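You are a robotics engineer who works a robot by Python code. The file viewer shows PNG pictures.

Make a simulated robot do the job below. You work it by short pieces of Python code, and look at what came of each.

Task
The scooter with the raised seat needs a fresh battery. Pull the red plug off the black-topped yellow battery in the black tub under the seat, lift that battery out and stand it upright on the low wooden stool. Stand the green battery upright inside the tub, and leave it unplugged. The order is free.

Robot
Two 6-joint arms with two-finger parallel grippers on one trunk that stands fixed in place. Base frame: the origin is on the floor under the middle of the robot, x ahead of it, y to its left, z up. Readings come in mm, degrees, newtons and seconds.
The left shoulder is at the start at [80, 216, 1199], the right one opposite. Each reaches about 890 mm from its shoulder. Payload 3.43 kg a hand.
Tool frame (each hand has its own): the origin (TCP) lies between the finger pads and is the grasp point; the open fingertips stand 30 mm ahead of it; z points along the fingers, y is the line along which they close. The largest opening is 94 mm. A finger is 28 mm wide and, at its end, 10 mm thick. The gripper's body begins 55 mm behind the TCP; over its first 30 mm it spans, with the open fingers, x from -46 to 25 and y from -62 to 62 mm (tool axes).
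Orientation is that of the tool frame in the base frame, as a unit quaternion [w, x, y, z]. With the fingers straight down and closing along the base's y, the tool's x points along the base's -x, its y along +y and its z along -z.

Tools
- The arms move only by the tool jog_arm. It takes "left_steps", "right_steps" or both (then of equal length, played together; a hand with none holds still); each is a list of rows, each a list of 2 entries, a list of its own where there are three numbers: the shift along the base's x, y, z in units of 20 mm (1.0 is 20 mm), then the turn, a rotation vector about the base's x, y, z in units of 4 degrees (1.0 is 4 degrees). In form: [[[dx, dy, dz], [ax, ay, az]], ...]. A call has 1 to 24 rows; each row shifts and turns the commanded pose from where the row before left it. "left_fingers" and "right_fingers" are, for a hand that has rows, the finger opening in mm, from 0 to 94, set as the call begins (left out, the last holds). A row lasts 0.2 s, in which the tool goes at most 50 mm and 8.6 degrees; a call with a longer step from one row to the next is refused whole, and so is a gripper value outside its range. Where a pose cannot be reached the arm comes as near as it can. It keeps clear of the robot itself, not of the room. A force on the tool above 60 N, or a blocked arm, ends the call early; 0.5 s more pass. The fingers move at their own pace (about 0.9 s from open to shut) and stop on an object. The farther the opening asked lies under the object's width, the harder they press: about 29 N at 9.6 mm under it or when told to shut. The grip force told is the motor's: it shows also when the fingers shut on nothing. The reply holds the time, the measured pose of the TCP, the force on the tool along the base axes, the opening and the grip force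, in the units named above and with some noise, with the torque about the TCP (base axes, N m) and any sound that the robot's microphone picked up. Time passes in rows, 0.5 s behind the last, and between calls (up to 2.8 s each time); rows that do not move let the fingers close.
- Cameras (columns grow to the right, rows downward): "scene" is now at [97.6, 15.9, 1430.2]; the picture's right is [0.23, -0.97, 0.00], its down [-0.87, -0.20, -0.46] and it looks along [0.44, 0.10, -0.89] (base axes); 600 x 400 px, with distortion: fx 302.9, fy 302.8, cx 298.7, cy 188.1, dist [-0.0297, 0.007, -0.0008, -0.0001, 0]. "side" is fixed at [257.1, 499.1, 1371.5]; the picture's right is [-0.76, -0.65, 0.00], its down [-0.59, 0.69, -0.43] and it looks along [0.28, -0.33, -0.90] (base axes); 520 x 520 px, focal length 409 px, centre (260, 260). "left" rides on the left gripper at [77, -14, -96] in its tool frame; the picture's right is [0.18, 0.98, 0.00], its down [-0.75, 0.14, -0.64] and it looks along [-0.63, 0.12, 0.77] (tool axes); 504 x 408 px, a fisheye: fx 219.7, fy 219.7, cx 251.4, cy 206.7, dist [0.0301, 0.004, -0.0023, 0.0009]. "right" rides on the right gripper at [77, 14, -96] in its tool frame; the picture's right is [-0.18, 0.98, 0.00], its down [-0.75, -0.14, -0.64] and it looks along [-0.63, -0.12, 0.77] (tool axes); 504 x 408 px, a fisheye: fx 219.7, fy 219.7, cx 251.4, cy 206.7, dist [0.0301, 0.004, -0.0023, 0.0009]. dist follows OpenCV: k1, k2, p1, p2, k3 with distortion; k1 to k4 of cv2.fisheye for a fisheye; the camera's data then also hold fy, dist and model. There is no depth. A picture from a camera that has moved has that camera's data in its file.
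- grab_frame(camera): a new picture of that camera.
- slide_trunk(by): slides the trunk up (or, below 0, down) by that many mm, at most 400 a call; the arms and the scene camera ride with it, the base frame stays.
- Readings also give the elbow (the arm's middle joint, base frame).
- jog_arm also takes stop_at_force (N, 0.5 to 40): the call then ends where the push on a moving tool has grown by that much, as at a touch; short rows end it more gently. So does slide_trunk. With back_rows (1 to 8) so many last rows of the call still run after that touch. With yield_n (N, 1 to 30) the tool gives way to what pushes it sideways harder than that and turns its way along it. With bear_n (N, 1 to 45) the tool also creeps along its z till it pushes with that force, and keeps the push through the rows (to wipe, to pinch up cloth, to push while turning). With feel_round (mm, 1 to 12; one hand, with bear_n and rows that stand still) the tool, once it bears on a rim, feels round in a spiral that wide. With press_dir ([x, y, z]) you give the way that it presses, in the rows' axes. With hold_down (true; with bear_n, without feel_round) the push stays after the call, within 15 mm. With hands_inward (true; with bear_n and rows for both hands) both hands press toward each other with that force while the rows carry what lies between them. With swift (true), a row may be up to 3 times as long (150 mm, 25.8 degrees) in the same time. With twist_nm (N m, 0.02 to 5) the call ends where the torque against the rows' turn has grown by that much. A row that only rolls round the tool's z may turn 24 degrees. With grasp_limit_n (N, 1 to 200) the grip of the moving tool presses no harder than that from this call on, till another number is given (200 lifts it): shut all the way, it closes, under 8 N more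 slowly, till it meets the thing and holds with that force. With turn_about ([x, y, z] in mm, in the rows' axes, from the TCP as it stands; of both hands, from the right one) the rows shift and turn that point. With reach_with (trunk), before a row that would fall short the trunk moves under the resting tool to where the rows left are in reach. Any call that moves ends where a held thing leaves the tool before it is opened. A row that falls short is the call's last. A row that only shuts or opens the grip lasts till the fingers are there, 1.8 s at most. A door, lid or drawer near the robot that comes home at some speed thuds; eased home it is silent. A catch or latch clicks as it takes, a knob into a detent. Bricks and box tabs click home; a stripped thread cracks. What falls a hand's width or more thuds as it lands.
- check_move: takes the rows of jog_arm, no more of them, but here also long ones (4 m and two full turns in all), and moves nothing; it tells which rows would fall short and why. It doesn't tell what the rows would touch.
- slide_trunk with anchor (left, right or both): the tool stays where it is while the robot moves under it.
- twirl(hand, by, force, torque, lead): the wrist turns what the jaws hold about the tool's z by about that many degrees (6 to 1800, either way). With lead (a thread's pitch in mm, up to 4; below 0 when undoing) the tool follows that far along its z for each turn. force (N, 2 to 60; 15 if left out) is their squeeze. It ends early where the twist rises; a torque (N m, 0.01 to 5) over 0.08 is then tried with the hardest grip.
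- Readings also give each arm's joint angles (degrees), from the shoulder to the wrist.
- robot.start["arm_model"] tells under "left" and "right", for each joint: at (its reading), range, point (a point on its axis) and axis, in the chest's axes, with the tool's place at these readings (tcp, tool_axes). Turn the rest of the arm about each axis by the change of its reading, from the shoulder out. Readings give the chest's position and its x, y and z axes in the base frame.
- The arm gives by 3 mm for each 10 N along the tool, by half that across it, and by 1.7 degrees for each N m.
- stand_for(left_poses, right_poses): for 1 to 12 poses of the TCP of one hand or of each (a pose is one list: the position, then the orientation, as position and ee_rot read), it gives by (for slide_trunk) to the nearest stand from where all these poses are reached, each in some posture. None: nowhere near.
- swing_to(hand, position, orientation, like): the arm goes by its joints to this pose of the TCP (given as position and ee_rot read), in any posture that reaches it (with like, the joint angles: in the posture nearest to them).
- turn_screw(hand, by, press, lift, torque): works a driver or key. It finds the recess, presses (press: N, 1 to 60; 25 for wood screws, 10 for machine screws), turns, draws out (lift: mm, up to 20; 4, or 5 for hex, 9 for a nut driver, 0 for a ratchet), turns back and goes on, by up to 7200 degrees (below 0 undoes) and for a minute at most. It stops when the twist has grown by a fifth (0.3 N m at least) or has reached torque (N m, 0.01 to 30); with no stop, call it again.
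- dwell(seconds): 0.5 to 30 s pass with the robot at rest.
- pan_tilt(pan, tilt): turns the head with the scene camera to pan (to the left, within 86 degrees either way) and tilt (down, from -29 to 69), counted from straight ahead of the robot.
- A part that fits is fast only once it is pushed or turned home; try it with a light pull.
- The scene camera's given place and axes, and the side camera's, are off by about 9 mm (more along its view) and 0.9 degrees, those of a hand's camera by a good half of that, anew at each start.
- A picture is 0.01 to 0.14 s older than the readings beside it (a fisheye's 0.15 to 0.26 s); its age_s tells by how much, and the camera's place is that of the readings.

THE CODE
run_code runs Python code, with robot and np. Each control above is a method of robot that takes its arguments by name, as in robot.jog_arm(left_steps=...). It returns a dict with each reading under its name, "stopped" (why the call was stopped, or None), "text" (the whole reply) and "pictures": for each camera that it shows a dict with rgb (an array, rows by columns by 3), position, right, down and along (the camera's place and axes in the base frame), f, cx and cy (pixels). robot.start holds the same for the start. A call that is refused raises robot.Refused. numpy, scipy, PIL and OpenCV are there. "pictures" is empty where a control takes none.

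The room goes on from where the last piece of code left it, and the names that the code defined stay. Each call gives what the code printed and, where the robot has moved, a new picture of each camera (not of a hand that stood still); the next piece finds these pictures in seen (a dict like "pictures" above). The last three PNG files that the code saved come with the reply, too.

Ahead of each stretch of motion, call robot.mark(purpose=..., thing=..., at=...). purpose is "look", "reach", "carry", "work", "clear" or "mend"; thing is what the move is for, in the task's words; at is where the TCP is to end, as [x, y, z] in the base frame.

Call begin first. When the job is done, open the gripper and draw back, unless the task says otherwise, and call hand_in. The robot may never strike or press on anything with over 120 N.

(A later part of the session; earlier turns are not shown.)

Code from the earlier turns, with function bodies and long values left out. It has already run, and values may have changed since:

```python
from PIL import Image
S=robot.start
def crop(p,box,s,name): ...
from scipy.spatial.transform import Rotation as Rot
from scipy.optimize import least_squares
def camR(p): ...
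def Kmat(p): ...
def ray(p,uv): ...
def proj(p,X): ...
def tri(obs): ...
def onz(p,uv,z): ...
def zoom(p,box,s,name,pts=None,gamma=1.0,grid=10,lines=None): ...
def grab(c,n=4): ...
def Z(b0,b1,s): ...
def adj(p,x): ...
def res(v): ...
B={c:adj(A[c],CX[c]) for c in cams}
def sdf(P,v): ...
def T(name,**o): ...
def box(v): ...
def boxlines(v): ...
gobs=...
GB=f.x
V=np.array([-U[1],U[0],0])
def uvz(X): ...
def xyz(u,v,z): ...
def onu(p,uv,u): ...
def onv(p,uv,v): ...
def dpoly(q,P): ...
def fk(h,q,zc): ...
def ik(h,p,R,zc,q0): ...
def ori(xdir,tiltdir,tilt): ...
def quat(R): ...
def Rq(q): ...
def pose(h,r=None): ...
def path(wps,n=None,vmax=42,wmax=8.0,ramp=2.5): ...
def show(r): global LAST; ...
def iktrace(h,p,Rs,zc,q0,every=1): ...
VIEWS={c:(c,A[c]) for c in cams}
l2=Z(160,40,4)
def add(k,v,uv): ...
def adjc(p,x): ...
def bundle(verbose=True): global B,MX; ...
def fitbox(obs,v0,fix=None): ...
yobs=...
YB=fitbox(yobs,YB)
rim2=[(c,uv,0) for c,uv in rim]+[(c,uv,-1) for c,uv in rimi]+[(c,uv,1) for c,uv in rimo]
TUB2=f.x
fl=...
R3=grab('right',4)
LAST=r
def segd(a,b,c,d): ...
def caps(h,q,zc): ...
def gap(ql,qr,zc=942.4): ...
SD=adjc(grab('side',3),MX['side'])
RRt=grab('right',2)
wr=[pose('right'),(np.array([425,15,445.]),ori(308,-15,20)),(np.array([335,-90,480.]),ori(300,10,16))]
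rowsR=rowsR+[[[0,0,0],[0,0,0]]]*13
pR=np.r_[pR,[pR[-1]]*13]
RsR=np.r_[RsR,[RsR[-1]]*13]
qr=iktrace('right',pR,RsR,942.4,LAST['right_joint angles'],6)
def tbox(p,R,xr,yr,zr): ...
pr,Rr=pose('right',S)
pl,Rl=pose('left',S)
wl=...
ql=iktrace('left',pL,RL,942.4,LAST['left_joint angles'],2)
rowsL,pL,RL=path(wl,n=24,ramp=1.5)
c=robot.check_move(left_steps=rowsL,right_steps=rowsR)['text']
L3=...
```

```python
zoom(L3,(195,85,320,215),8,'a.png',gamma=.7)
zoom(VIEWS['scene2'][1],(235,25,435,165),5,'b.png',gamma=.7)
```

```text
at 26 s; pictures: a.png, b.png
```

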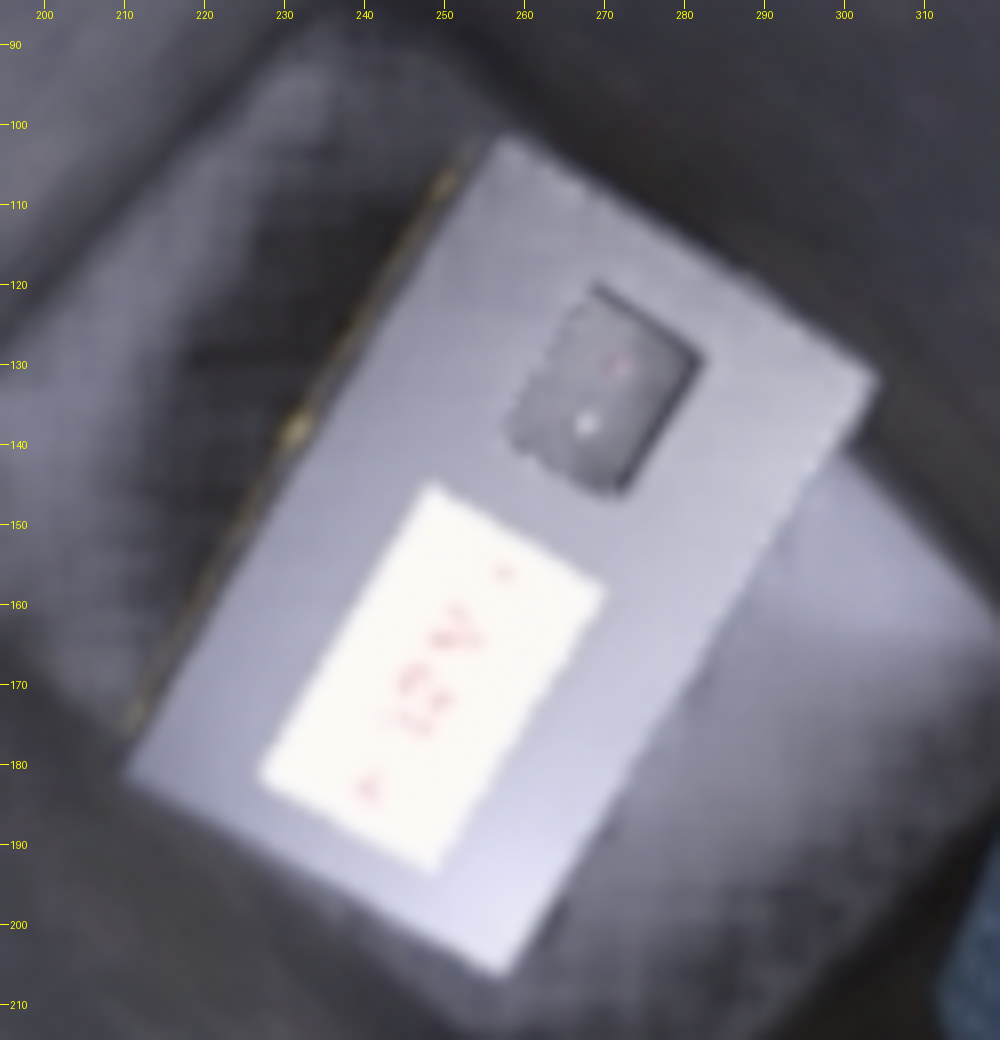

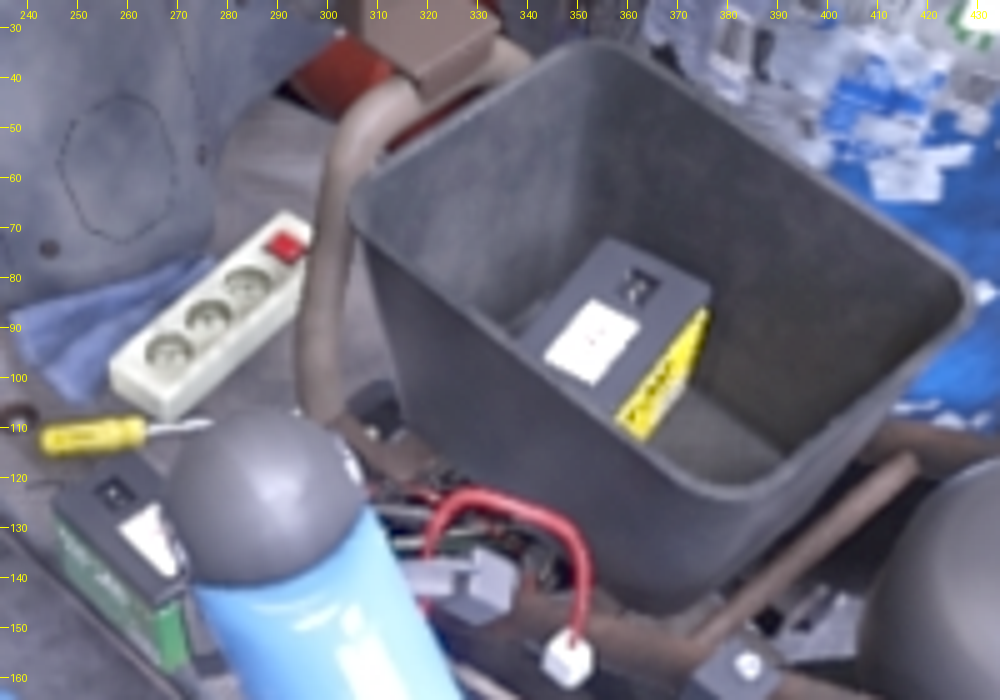

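```python
l3=Z(195,85,8);c4=Z(235,25,5);r3=Z(170,50,5);l3b=Z(90,0,3)
VIEWS['right3']=('right',R3)
for k,p in dict(yl_fl=(430,480),yl_fr=(610,590),yl_nr=(438,880),yl_nl=(256,776),y_fl=(503,128),y_fr=(884,376),y_nr=(503,981)).items(): add(k,'left3',l3(*p))
for k,p in dict(yl_fl=(596,298),yl_fr=(641,324),yl_nr=(592,387),yl_nl=(544,358),y_fl=(608,237),y_fr=(711,287),switch=(286,245),brk=(748,663),conn=(572,648),gl1=(157,505),gl4=(120,527),gb3=(172,676)).items(): add(k,'scene2',c4(*p))
for k,p in dict(yl_nr=(161,88),yl_nl=(390,31),yl_fl=(451,324),yl_fr=(260,361),y_fr=(236,567)).items(): add(k,'right3',r3(*p))
bundle()
yobs2=[('left3',l3(503,128),(1,1,0)),('left3',l3(884,376),(1,-1,0)),('left3',l3(503,981),(-1,-1,0)),('left3',l3(120,775),(-1,1,0)),('scene2',c4(608,237),(1,1,0)),('scene2',c4(711,287),(1,-1,0)),('side',Z(170,80,4)(218,224),(1,1,0)),('side',Z(170,80,4)(310,188),(1,-1,0)),('side',Z(170,80,4)(392,310),(-1,-1,0))]
YB=fitbox(yobs,YB);YB2=fitbox(yobs2,YB,{6:(YB[6],1)})
GB=fitbox(gobs+[('left2',l2(176,777),(-1,1,1)),('scene2',c4(172,676),(-1,1,1))],GB)
rim3=rim2+[('left3',l3b(*p),1) for p in [(480,32),(560,65),(700,195),(850,375),(955,570),(935,650),(400,62),(250,205),(130,365),(76,490),(110,580),(290,715)]]+[('scene2',c4(*p),0) for p in [(360,195),(450,130),(590,43),(750,135),(900,240),(968,300),(880,385),(740,493),(600,415),(450,295)]]
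f=least_squares(lambda v:[sdf(onz(B[c],uv,v[2]),v)-s*v[7] for c,uv,s in rim3],TUB2,loss='soft_l1');print(f.x.round(1),f.fun.round(0));TUB2=f.x
zf=YB[2]-YB[6]
print([uvz(onz(B['right2'],uv,zf))[:2].round().tolist() for uv in fl])
print([uvz(onz(B['left3'],l3b(*p),zf))[:2].round().tolist() for p in [(450,255),(410,272),(340,345),(283,435),(300,490),(350,535),(510,665),(550,683),(590,660),(650,595),(712,520),(690,475),(640,425)]])
pl,Rl=pose('left')
zoom(B['left3'],(130,120,390,290),4,'a.png',gamma=.6,lines=boxlines(YB2)+[[pl+Rl@[10,s*47,30],pl+Rl@[14,s*47,0],pl+Rl@[14,s*47,-30]] for s in(1,-1)]+[[pl+Rl@[-10,s*47,30],pl+Rl@[10,s*47,30]] for s in(1,-1)])
```

```text
scene [  4.19  -7.99 -12.75   0.91  -0.53   0.47]
side [-2.22  5.22  1.92 -0.19 -0.49  0.24]
left [-0.63 -5.68 -1.2   0.02  0.28  0.02]
right [ 1.6   1.42 -7.64  0.24 -0.16 -0.4 ]
plugtop [766.3 -18.8 589.6] 0.6
yl_fl [746.5   5.1 567.5] 1.2
yl_fr [735.  -24.1 568.6] 0.8
yl_nr [687.3  -6.5 567.2] 0.7
yl_nl [698.5  23.  566.2] 0.8
y_fr [775.  -59.6 567.2] 0.7
y_nr [671.7 -20.  566.4] 0.5
brk [ 522.4 -105.1  578.2] 0.4
switch [982.  238.6 340.1] 0.2
boltA [636.6 148.8 290.7] 0.5
boltB [799.8 401.1 295.2] 0.1
gl1 [685.3 252.1 388.4] 0.5
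gl2 [654.1 209.1 389.4] 0.5
gl3 [630.3 228.2 386.4] 0.3
gl4 [660.9 270.5 387.1] 0.3
gb3 [608.9 229.2 305.9] 0.9
gb4 [671.  322.7 304.9] 0.2
conn [567.  -25.6 495.8] 0.4
s3 [299.3 597.1 153.4] 0.1
s4 [566.8 614.8 155.7] 0.4
n1 [563.6 505.8 152.1] 0.1
n2 [318.7 490.6 152.8] 0.2
n3 [313.  571.1 150.4] 0.4
n4 [558.9 586.8 151.7] 0.2
mirror [656.5 935.3  25. ] 0.2
f1 [558.8 329.8 -11.3] 0.9
f2 [706.1 586.3   2.2] 0.7
y_fl [799.8   3.6 564.8] 0.9
brk2 [ 715.2 -234.4  582.1] 0.6
[735.4  -7.9 566.4 -20.4 111.4  68.5  80.6] 0.7
[735.4  -8.3 566.4 -21.5 110.9  67.6  80.6] 0.8
[667.7 255.8 389.2  55.5 110.7  65.7  84.2] 1.6
[720.4 -23.8 634.5  56.1 136.2 101.8  34.1   3.5] [-2. -0.  1. -0. -4. -2. -1. -0. -1. -0.  0.  0.  2.  1.  0. -1.  0. -1. -5. -3. -4.  1. -4. -4.  6.  6. -0.  1.  1. -0. -0. -1.  0. -1. -0. -1.  2.  3. -0.
 -0. -2.  0.  3.  0.  3.  1.  1. -1.  1.  2.  2.  1.  1.  2.  2. -1.  2.  2.  0.  1. -0.  2.  2. -1.  1.  3.  1.  1. -1. -0. -3. -5. -2. -5. -1. -3.  2. -3.
 -5. -2. -6. -1.  2.  0.]
[[-105.0, 48.0], [-110.0, -4.0], [-109.0, -49.0], [-96.0, -69.0], [-27.0, -72.0], [85.0, -67.0], [101.0, -55.0], [101.0, 7.0], [102.0, 47.0], [91.0, 69.0], [-92.0, 70.0]]
[[100.0, -67.0], [109.0, -47.0], [110.0, 4.0], [103.0, 57.0], [78.0, 73.0], [42.0, 75.0], [-73.0, 74.0], [-98.0, 67.0], [-106.0, 41.0], [-105.0, -9.0], [-100.0, -65.0], [-72.0, -73.0], [-32.0, -71.0]]
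at 26 s; pictures: a.png
```

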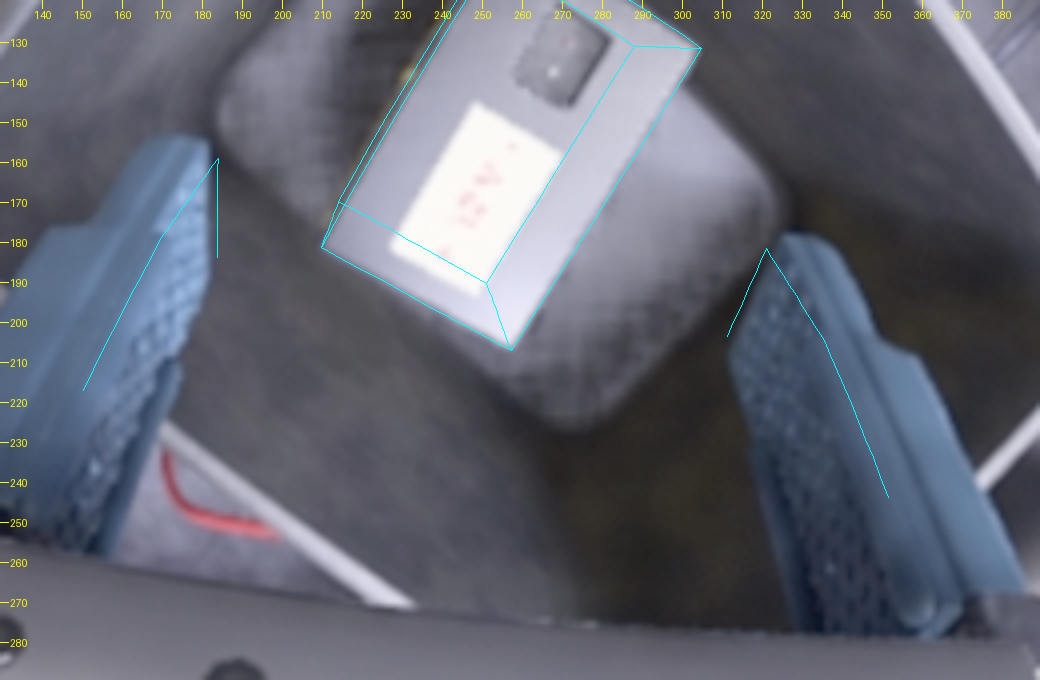

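```python
RY=ori(-11,-11,21);GY=np.array([733,-7.7,551.])
rows,p,Rs=path([pose('left'),(np.array([731.5,-6.5,625]),RY),(GY,RY)],vmax=24,wmax=4,ramp=3)
ql=iktrace('left',p,Rs,942.4,LAST['left_joint angles'],2)
c=robot.check_move(left_steps=rows)['text'];print(c)
if c.startswith('every'):
    show(robot.jog_arm(left_steps=rows))
    L4=grab('left',2)
    zoom(adjc(L4,MX['left']),(90,0,420,300),3,'a.png',gamma=.6,lines=boxlines(YB2),grid=20)
    zoom(grab('side',2),(170,50,340,210),6,'b.png',gamma=.6)
```

```text
0 [717.  10. 708.] [ 23.  21. 708.] [ -19.   53.    0.   70.   -5. -103. -163.] 0.0 elbow [374. 112. 755.]
2 [722.   4. 688.] [ 22.  14. 688.] [ -20.   53.    0.   67.   -4.  -99. -165.] 0.0 elbow [372. 111. 752.]
4 [730.  -5. 643.] [ 19.   2. 643.] [ -20.   52.    0.   61.   -4.  -92. -170.] 0.0 elbow [369. 112. 746.]
6 [732.  -7. 595.] [ 18.  -1. 595.] [ -20.   50.    0.   56.   -3.  -85. -172.] 0.0 elbow [363. 114. 737.]
8 [733.  -8. 558.] [ 18.  -2. 558.] [ -20.   49.    0.   50.   -3.  -79. -171.] 0.0 elbow [361. 115. 734.]
9 [733.  -8. 551.] [ 18.  -2. 551.] [ -20.   49.    0.   49.   -3.  -78. -171.] 0.0 elbow [360. 115. 733.]
every row is in reach
time_s: 28.5
left_position: [733.5, -7.1, 551.8]
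left_ee_rot: [0.018, 0.979, -0.093, 0.181]
left_force: [-1.0, 0.4, -0.3]
left_torque: [-0.01, 0.0, -0.01]
left_opening: 94.3
left_grasp_force: 0.1
left_joint angles: [-19.8, 49.0, 0.0, 49.3, -3.2, -77.7, -170.8]
left_elbow: [362.2, 115.4, 737.5]
right_position: [334.7, -89.9, 477.7]
right_ee_rot: [-0.089, 0.858, -0.495, 0.105]
right_force: [0.5, -0.2, -0.1]
right_torque: [-0.02, 0.02, 0.03]
right_opening: 59.7
right_grasp_force: 0.0
right_joint angles: [-29.9, -18.1, 0.0, 130.8, -5.3, -97.7, -91.5]
right_elbow: [13.8, -253.1, 585.0]
left joints allow a turn about the tool's z of: [0.0, -340.0]
trunk travel left (down, up): [-273.0, 567.0]
chest position: [0.4, -0.9, 942.4]
chest axes: [[1.0, 0.0, -0.0002], [0.0, 1.0, 0.0], [0.0002, 0.0, 1.0]]
head pan, tilt: [13.2, 62.8]
at 28 s; pictures: scene, left, side, a.png, b.png
```

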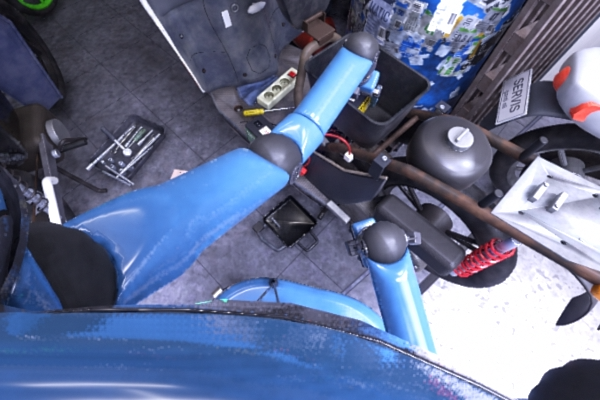

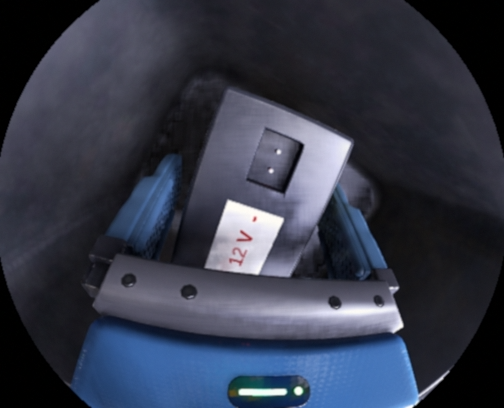

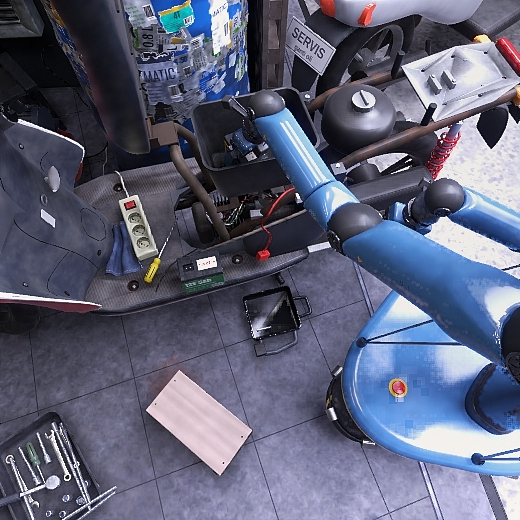

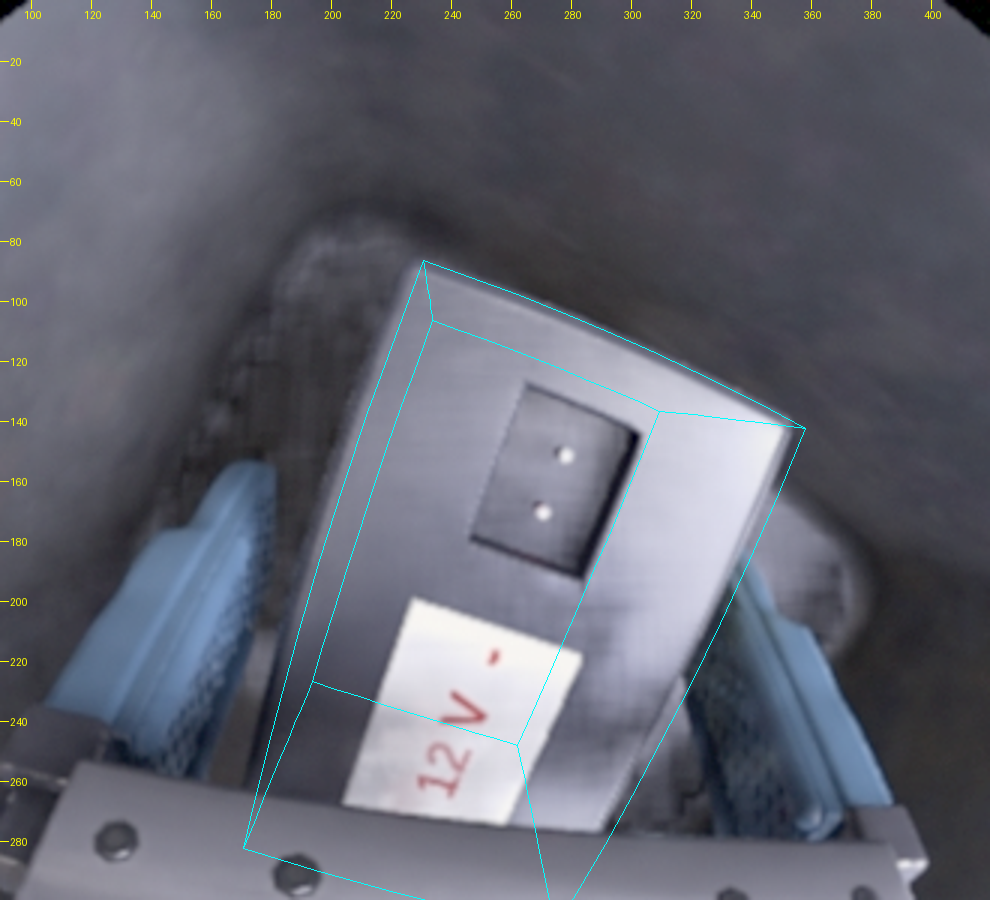

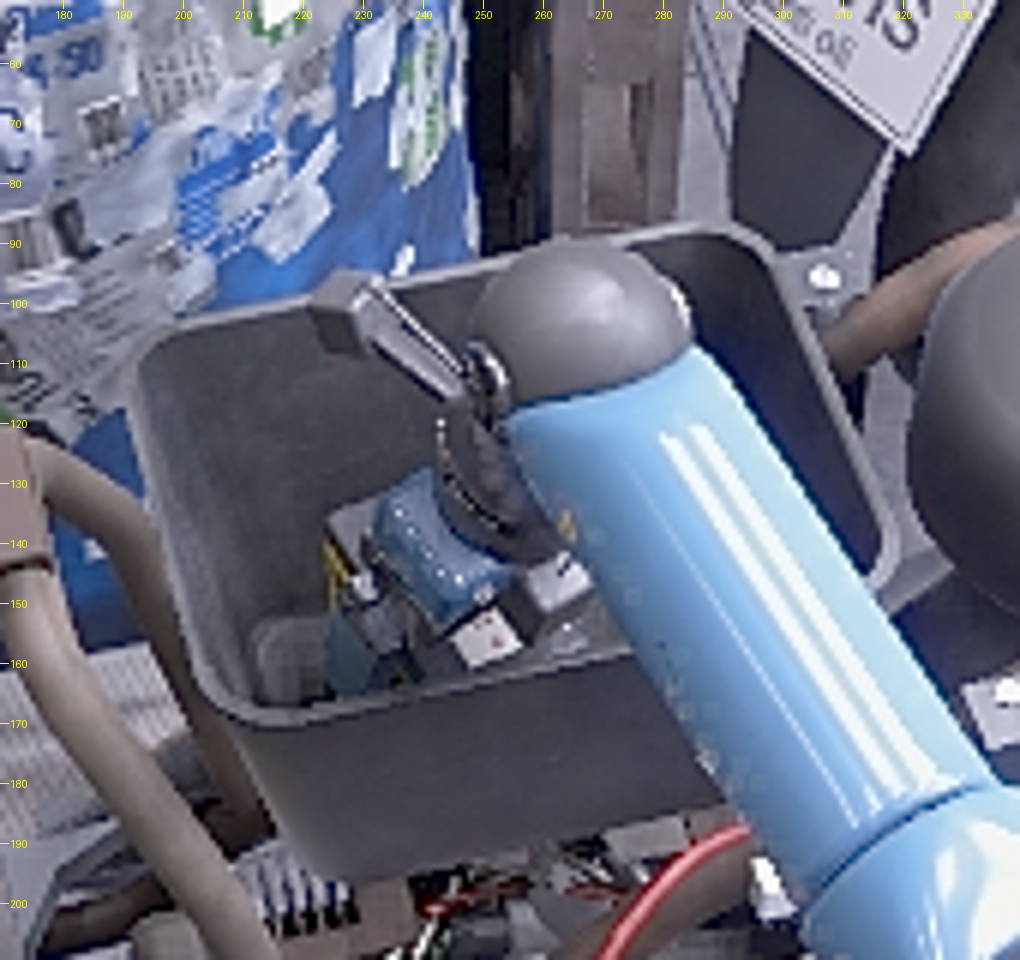

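```python
show(robot.jog_arm(left_steps=[[[0,0,0],[0,0,0]]],left_fingers=0))
L5=grab('left',2);PY=pose('left')
Yg=YB2.copy();Yg[3]=-11
zoom(adjc(L5,MX['left']),(90,0,420,300),3,'a.png',gamma=.6,lines=boxlines(Yg),grid=20)
```

```text
time_s: 29.5
left_position: [732.2, -7.3, 552.0]
left_ee_rot: [0.019, 0.979, -0.095, 0.179]
left_force: [-0.5, 1.8, 1.3]
left_mean force: [0.33, 0.99, 0.65]
left_torque: [0.01, 0.02, -0.09]
left_opening: 80.2
left_grasp_force: 28.3
left_joint angles: [-19.7, 49.0, 0.0, 49.3, -2.9, -77.7, -171.4]
left_elbow: [357.5, 112.3, 732.6]
right_position: [334.7, -90.0, 477.7]
right_ee_rot: [-0.089, 0.858, -0.496, 0.105]
right_force: [0.5, 0.1, 0.2]
right_mean force: [-0.03, -0.26, -0.04]
right_torque: [0.01, 0.0, 0.02]
right_opening: 59.7
right_grasp_force: 0.0
right_joint angles: [-29.9, -18.1, 0.0, 130.8, -5.3, -97.7, -91.5]
right_elbow: [13.8, -253.1, 585.0]
left joints allow a turn about the tool's z of: [0.0, -340.0]
trunk travel left (down, up): [-273.0, 567.0]
chest position: [0.3, -0.8, 942.4]
chest axes: [[1.0, 0.0, -0.0001], [0.0, 1.0, -0.0001], [0.0001, 0.0001, 1.0]]
head pan, tilt: [13.2, 62.8]
at 30 s; pictures: scene, left, side, a.png
```

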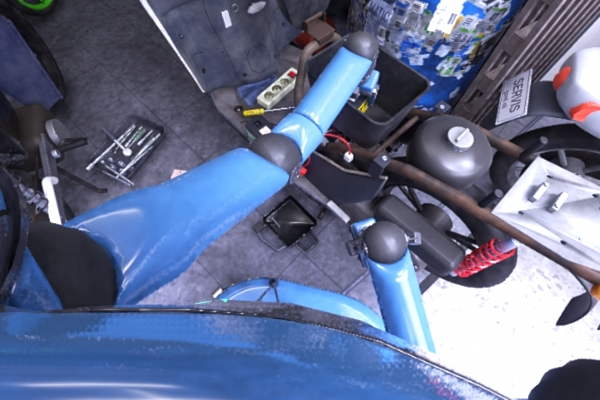

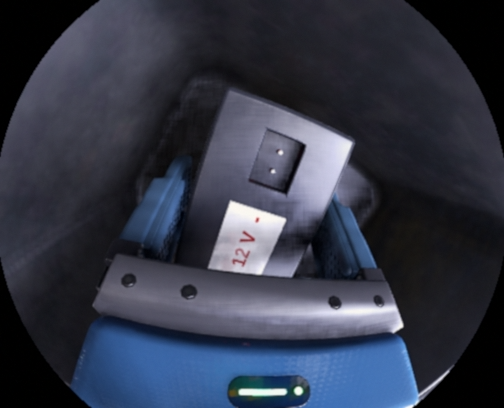

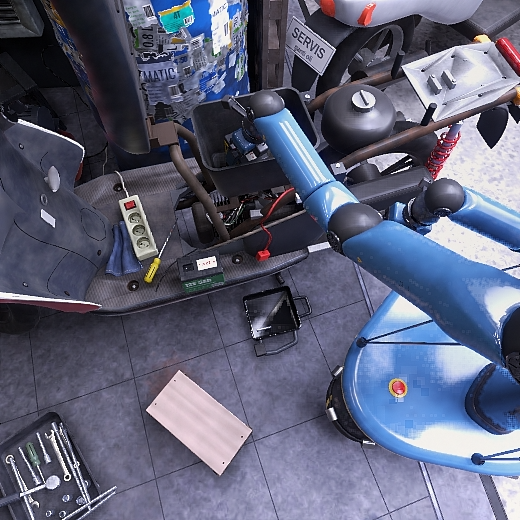

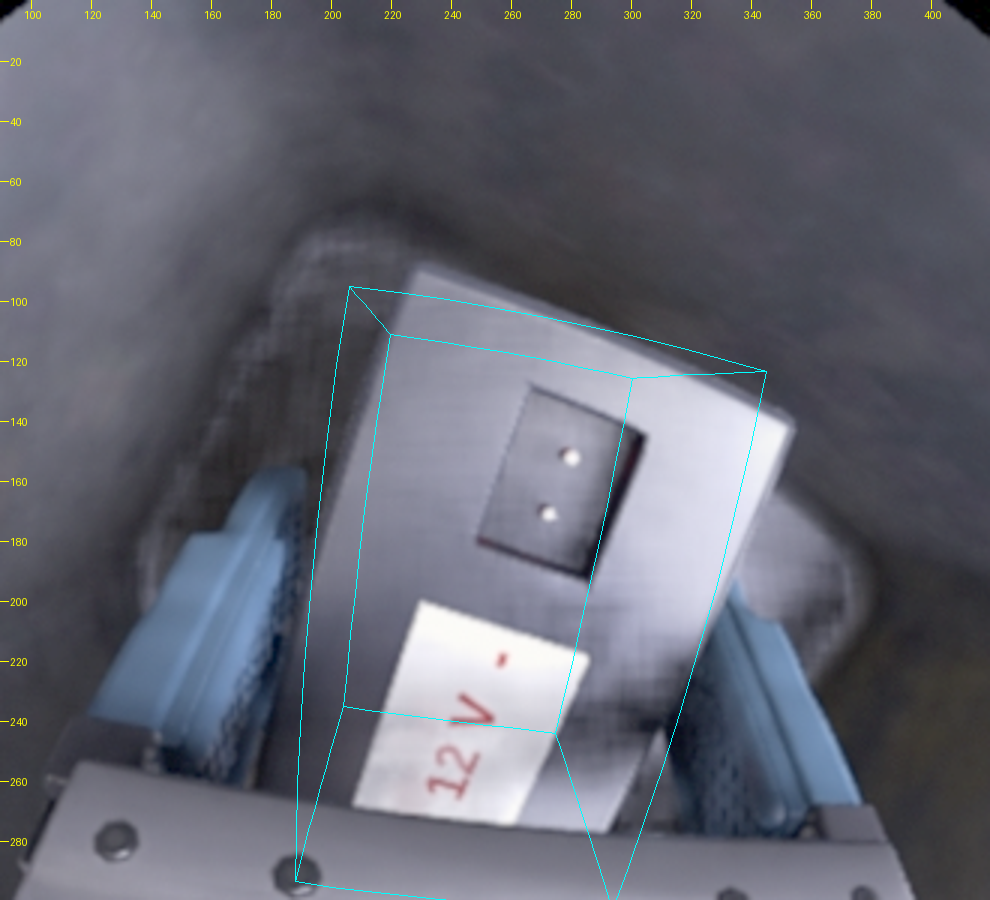

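```python
r=robot.grab_frame(camera='left');print({k:v for k,v in r.items() if k.startswith('left_') or k=='time_s'})
L5=r['pictures']['left']
zoom(adjc(L5,MX['left']),(90,40,420,300),3,'a.png',gamma=.6,lines=boxlines(YB2)[:1],grid=20)
```

```text
{}
at 30 s; pictures: a.png
```

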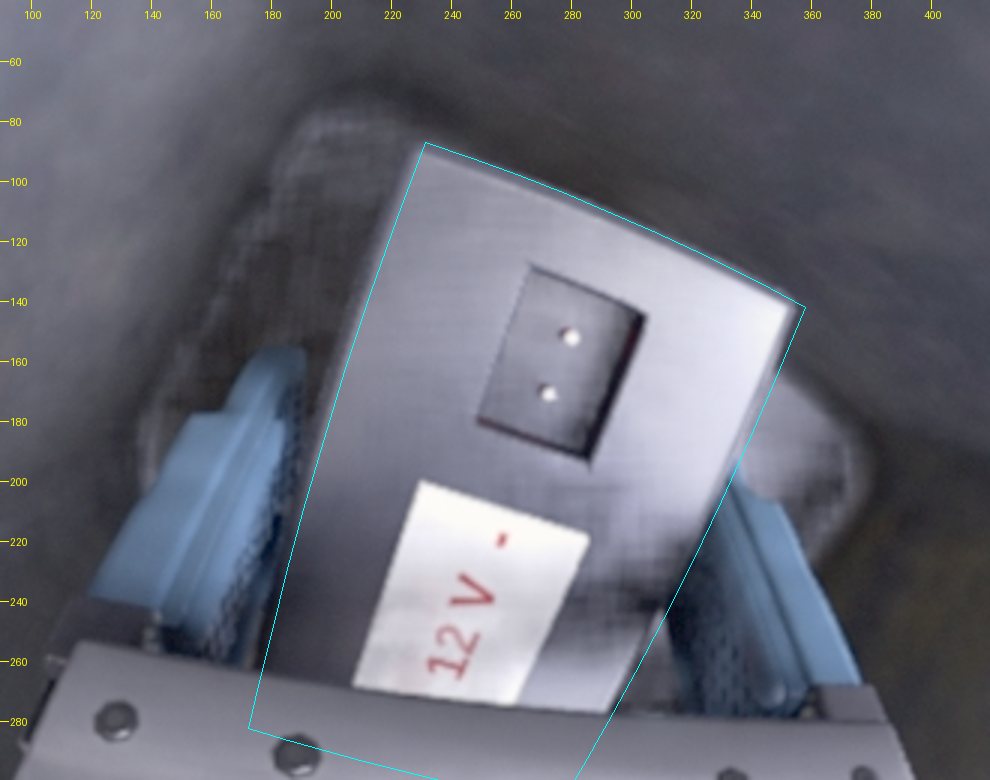

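```python
robot.mark(purpose='mend',thing='black-topped yellow battery',at=[730,-5,552])
p0,R0=pose('left')
Rz=lambda a:Rot.from_rotvec([0,0,np.radians(a)]).as_matrix()
rows,p,Rs=path([(p0,R0),(p0+4*V+[0,0,0.5],Rz(11)@R0)],n=4,ramp=1.5)
print(robot.check_move(left_steps=rows)['text'])
show(robot.jog_arm(left_steps=rows,stop_at_force=20))
L6=adjc(grab('left',2),MX['left'])
zoom(L6,(90,40,420,300),3,'a.png',gamma=.6,grid=20)
```

```text
every row is in reach
time_s: 30.6
left_position: [728.6, -5.2, 552.2]
left_ee_rot: [0.003, 0.983, -0.004, 0.184]
left_force: [1.1, -0.1, -0.6]
left_torque: [-0.12, 0.01, -0.25]
left_opening: 80.1
left_grasp_force: 27.4
left_joint angles: [-20.9, 48.5, 0.0, 50.2, -7.1, -78.8, -159.4]
left_elbow: [357.1, 109.8, 730.9]
right_position: [334.8, -89.9, 477.8]
right_ee_rot: [-0.089, 0.858, -0.495, 0.105]
right_force: [0.0, -0.1, -0.1]
right_torque: [-0.02, 0.01, 0.02]
right_opening: 59.7
right_grasp_force: 0.0
right_joint angles: [-29.9, -18.1, 0.0, 130.8, -5.3, -97.7, -91.5]
right_elbow: [13.8, -253.1, 585.0]
left joints allow a turn about the tool's z of: [10.0, -330.0]
trunk travel left (down, up): [-273.0, 567.0]
chest position: [0.4, -1.1, 942.5]
chest axes: [[1.0, -0.0001, -0.0002], [0.0001, 1.0, 0.0002], [0.0002, -0.0002, 1.0]]
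head pan, tilt: [13.2, 62.8]
at 31 s; pictures: scene, left, side, a.png
```

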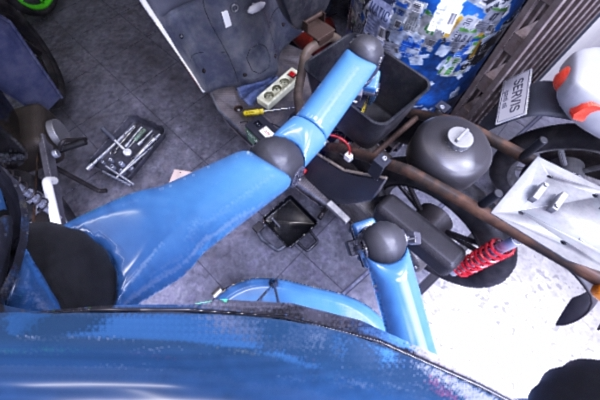

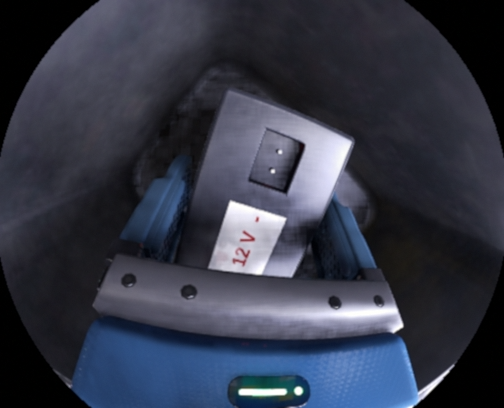

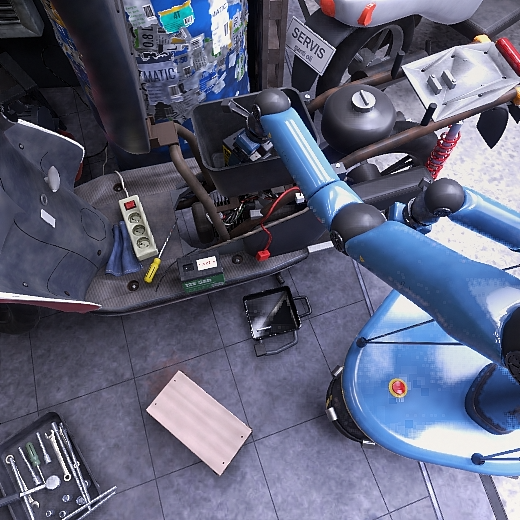

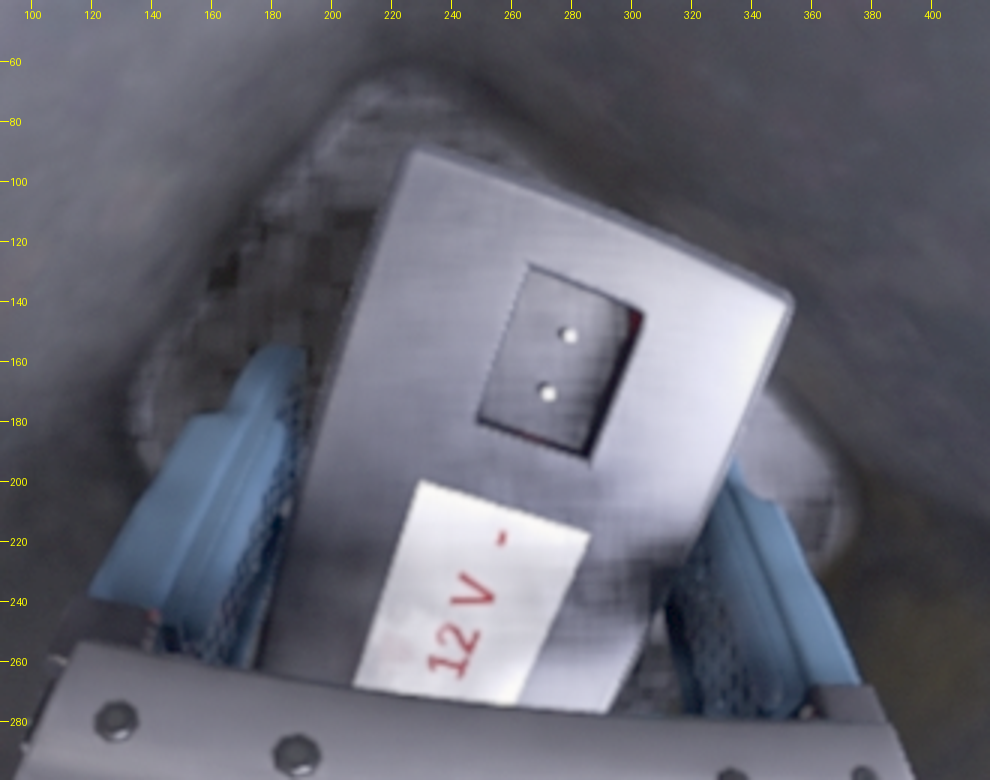

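```python
l6=Z(90,40,3)
Pts={k:onz(L6,l6(*p),566.5) for k,p in dict(fl=(412,142),fr=(797,297),l1=(255,665),r1=(608,712),lab_fl=(420,479),lab_fr=(591,535),lab_l=(353,686),lab_r=(516,704)).items()}
ang=lambda a,b:np.degrees(np.arctan2(*(Pts[a]-Pts[b])[1::-1]))
an=[ang('fl','l1'),ang('fr','r1'),ang('lab_fl','lab_l'),ang('lab_fr','lab_r'),ang('fl','fr')-90,ang('lab_fl','lab_fr')-90]
print(np.round(an,1),np.linalg.norm(Pts['fl']-Pts['fr']))
a=np.mean(an);ax=np.array([np.cos(np.radians(a)),np.sin(np.radians(a)),0]);ctr=(Pts['fl']+Pts['fr'])/2-55.5*ax;print(a,ctr,uvz(ctr))
a=max(a,-11.0);RY=ori(a,a,21);GY=np.r_[(ctr-2.5*ax)[:2],551.5];print(GY)
rows,p,Rs=path([pose('left'),(GY,RY)],n=4,ramp=1.5)
print(robot.check_move(left_steps=rows)['text'])
```

```text
[-10.7 -10.3 -10.2 -10.2  -9.6 -11. ] 67.22120829045554
-10.319781537448518 [731.82274585  -6.16220486 566.5       ] [ 18.56924609  -0.26104461 566.5       ]
[729.36318773  -5.71435013 551.5       ]
every row is in reach
at 31 s; pictures: scene, side
```

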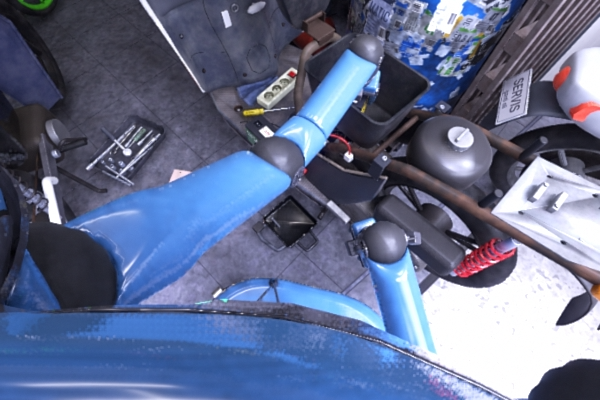

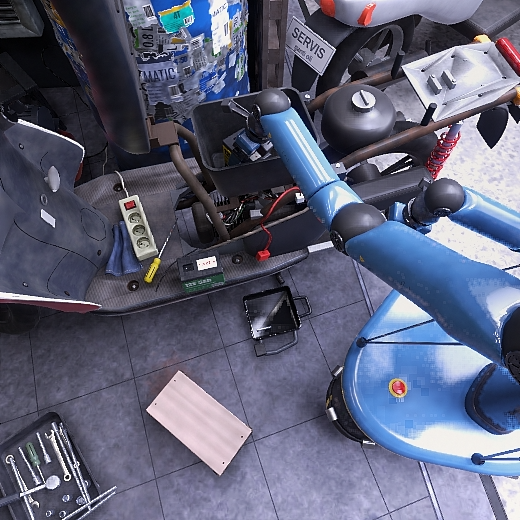

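```python
ZR=[[0,0,0],[0,0,0]]
r=robot.jog_arm(left_steps=[ZR]*3+rows,left_fingers=86);print(r['left_position'],r['left_opening'],r['left_force'],r['stopped'])
show(robot.jog_arm(left_steps=[ZR],left_fingers=0))
L7=adjc(grab('left',2),MX['left']);PY=pose('left')
Yg=np.r_[ctr[:2],566.5,a,111,67.6,81]
zoom(L7,(90,40,420,300),3,'a.png',gamma=.6,grid=20,lines=boxlines(Yg)[:1])
```

```text
[730.6, -5.6, 550.5] 86.0 [0.6, 0.4, 0.2] None
time_s: 34.1
left_position: [730.7, -5.9, 550.2]
left_ee_rot: [0.015, 0.98, -0.085, 0.178]
left_force: [-0.7, -0.8, 0.6]
left_mean force: [0.03, -0.79, -0.07]
left_torque: [0.1, 0.27, 0.02]
left_opening: 74.6
left_grasp_force: 28.3
left_joint angles: [-19.8, 48.5, 0.0, 50.2, -3.6, -78.3, -170.0]
left_elbow: [359.6, 115.6, 727.9]
right_position: [334.8, -89.9, 477.7]
right_ee_rot: [-0.089, 0.858, -0.495, 0.105]
right_force: [-0.6, 0.0, 0.1]
right_mean force: [0.07, 0.06, 0.17]
right_torque: [0.0, -0.01, 0.02]
right_opening: 59.7
right_grasp_force: 0.1
right_joint angles: [-29.9, -18.1, 0.0, 130.8, -5.3, -97.7, -91.5]
right_elbow: [13.8, -253.1, 585.0]
left joints allow a turn about the tool's z of: [0.0, -340.0]
trunk travel left (down, up): [-273.0, 567.0]
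chest position: [0.5, -1.0, 942.4]
chest axes: [[1.0, 0.0, -0.0004], [0.0, 1.0, 0.0001], [0.0004, -0.0001, 1.0]]
head pan, tilt: [13.2, 62.8]
at 34 s; pictures: scene, left, side, a.png
```

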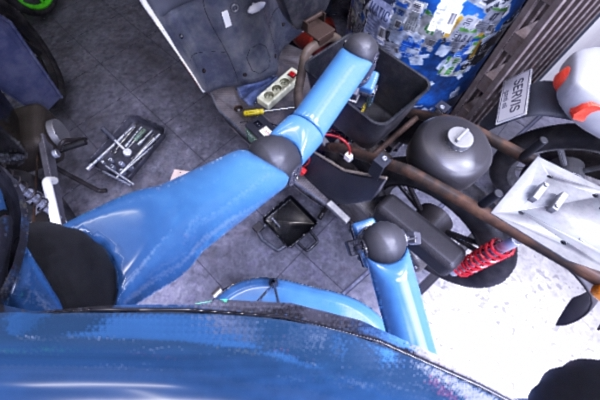

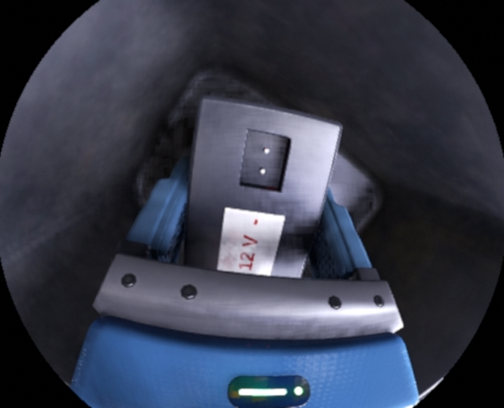

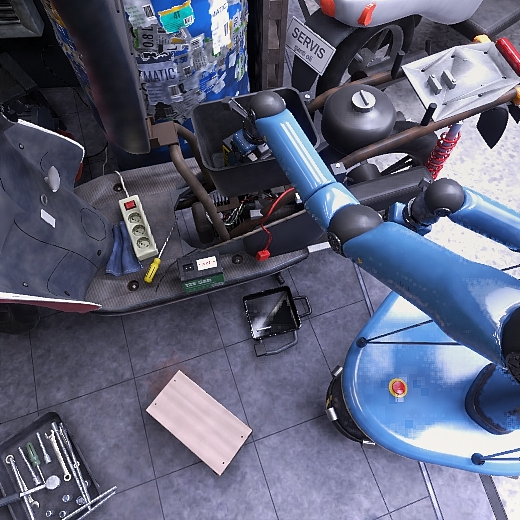

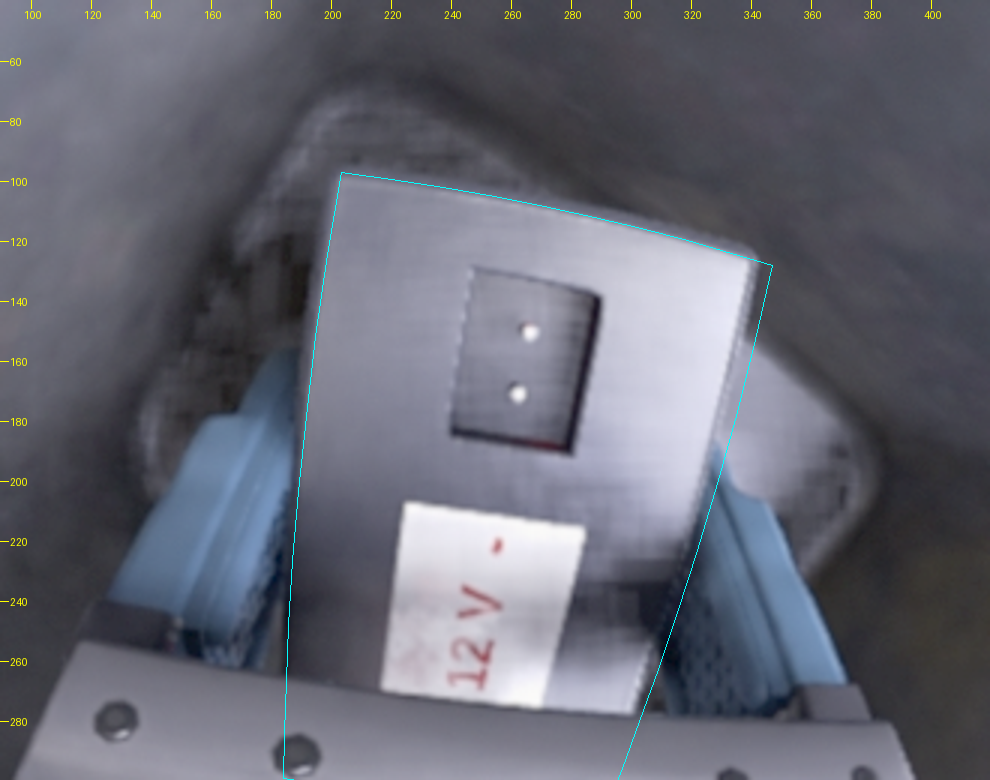

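```python
L7=adjc(grab('left',6),MX['left'])
zoom(L7,(120,140,390,290),4,'a.png',gamma=.45,grid=20)
ims=[zoom(B['side'],(215,120,275,175),9,None,gamma=.55),zoom(B['scene2'],(335,65,390,120),9,None,gamma=.6),zoom(B['right'],(262,185,322,250),8,None,gamma=.7),zoom(B['left3'],(200,95,310,210),5,None,gamma=.45)]
im=Image.new('RGB',(1100,1100))
for i,x in enumerate(ims): im.paste(x,((i%2)*550,(i//2)*520))
im.save('b.png')
zoom(R3,(160,0,300,175),6,'c.png',gamma=.5)
```

```text
at 34 s; pictures: a.png, b.png, c.png
```

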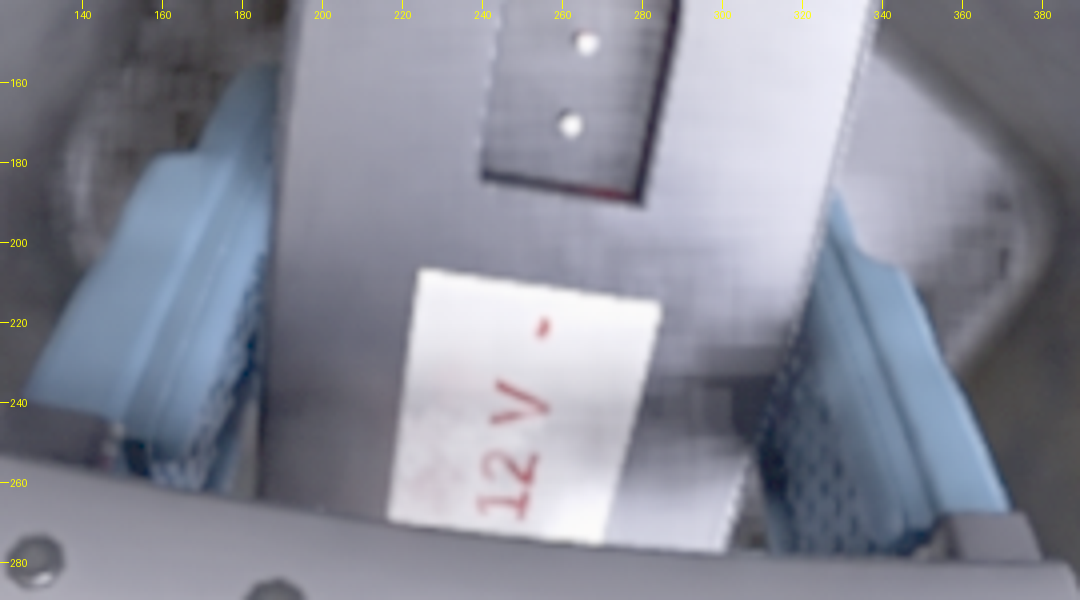

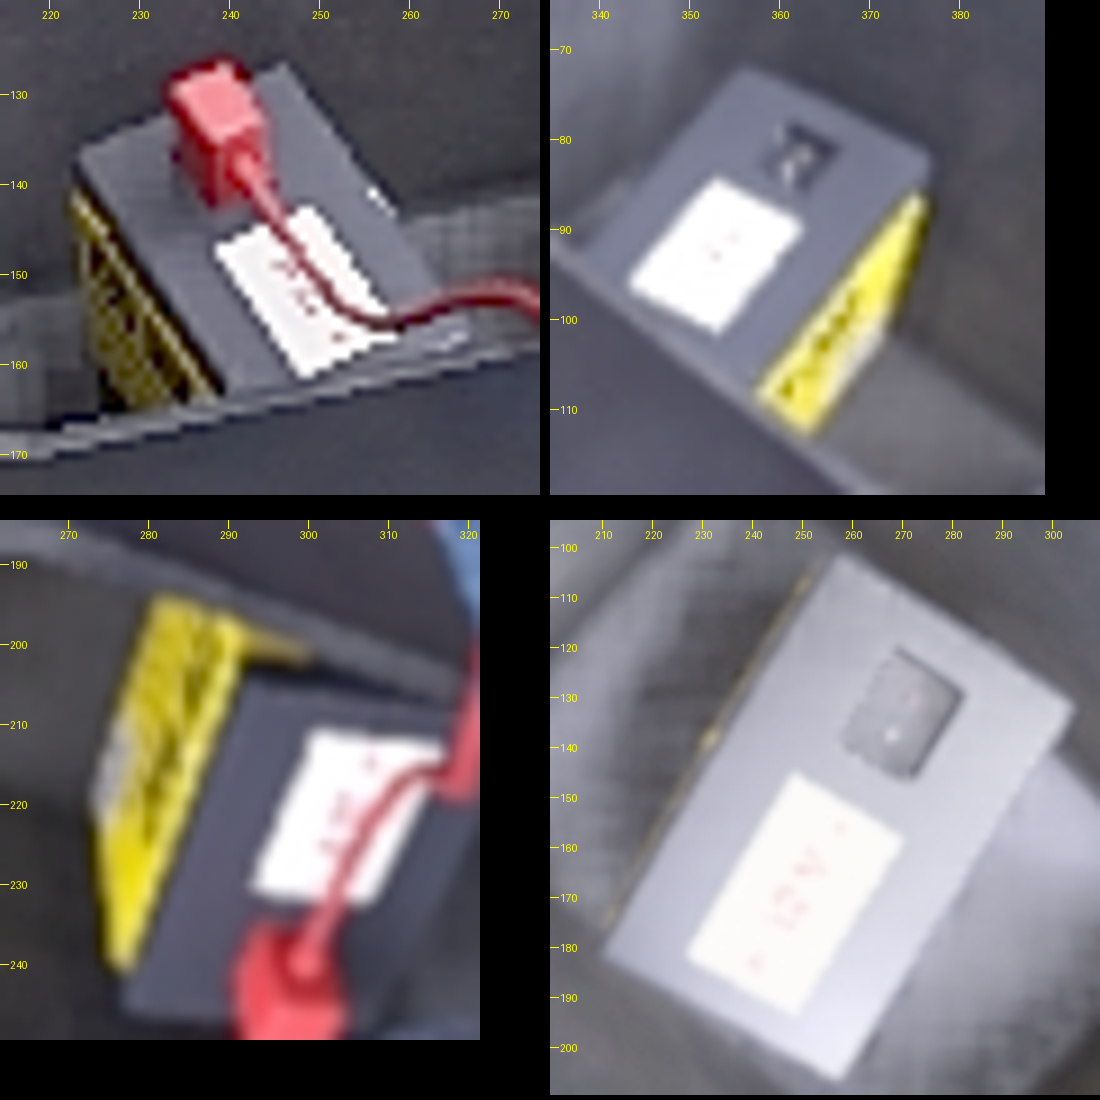

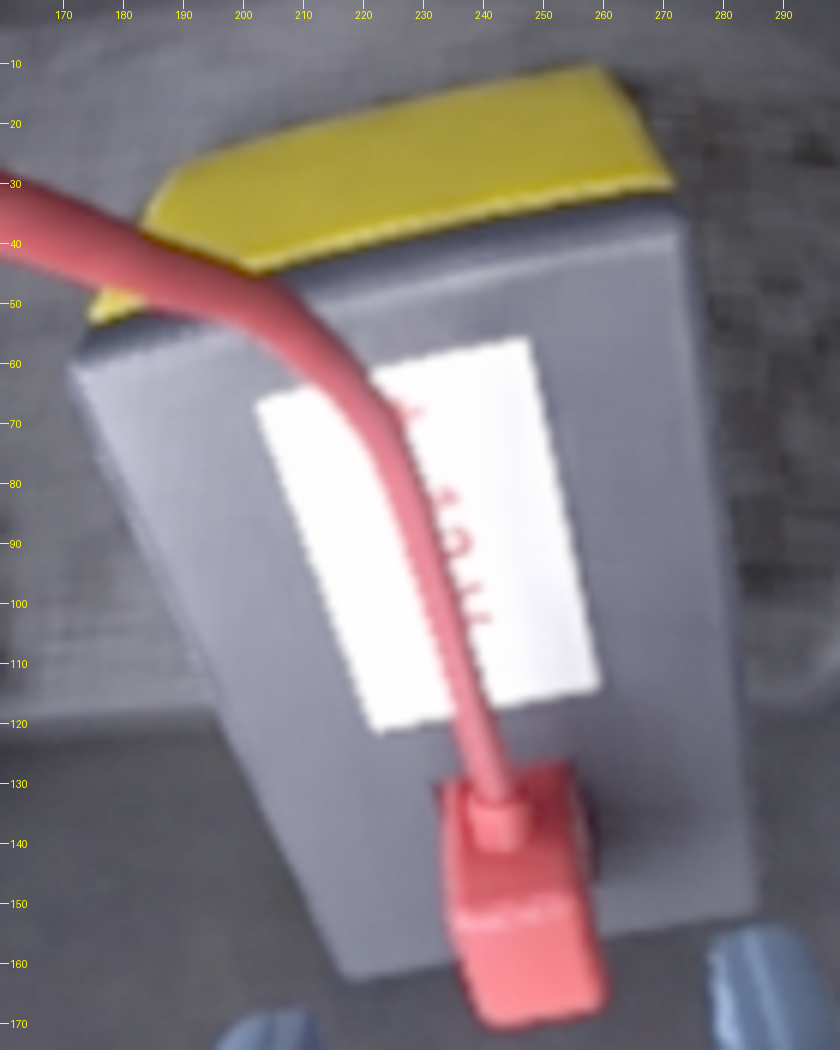

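```python
pl,Rl=pose('left')
def fl_(w): return [[pl+Rl@[s2*10,s*w,30],pl+Rl@[s2*14,s*w,0],pl+Rl@[s2*14,s*w,-40]] for s in(1,-1) for s2 in(1,-1)]
zoom(L7,(120,130,390,290),4,'a.png',gamma=.45,grid=20,lines=fl_(37.3)+boxlines(Yg)[:1])
L4a=adjc(L4,MX['left'])
pl,Rl=np.array([733.5,-7.1,551.8]),Rq([0.018,0.979,-0.093,0.181])
zoom(L4a,(120,130,390,290),4,'b.png',gamma=.45,grid=20,lines=fl_(47.1))
zoom(grab('side',4),(205,95,295,180),11,'c.png',gamma=.5)
```

```text
at 34 s; pictures: a.png, b.png, c.png
```

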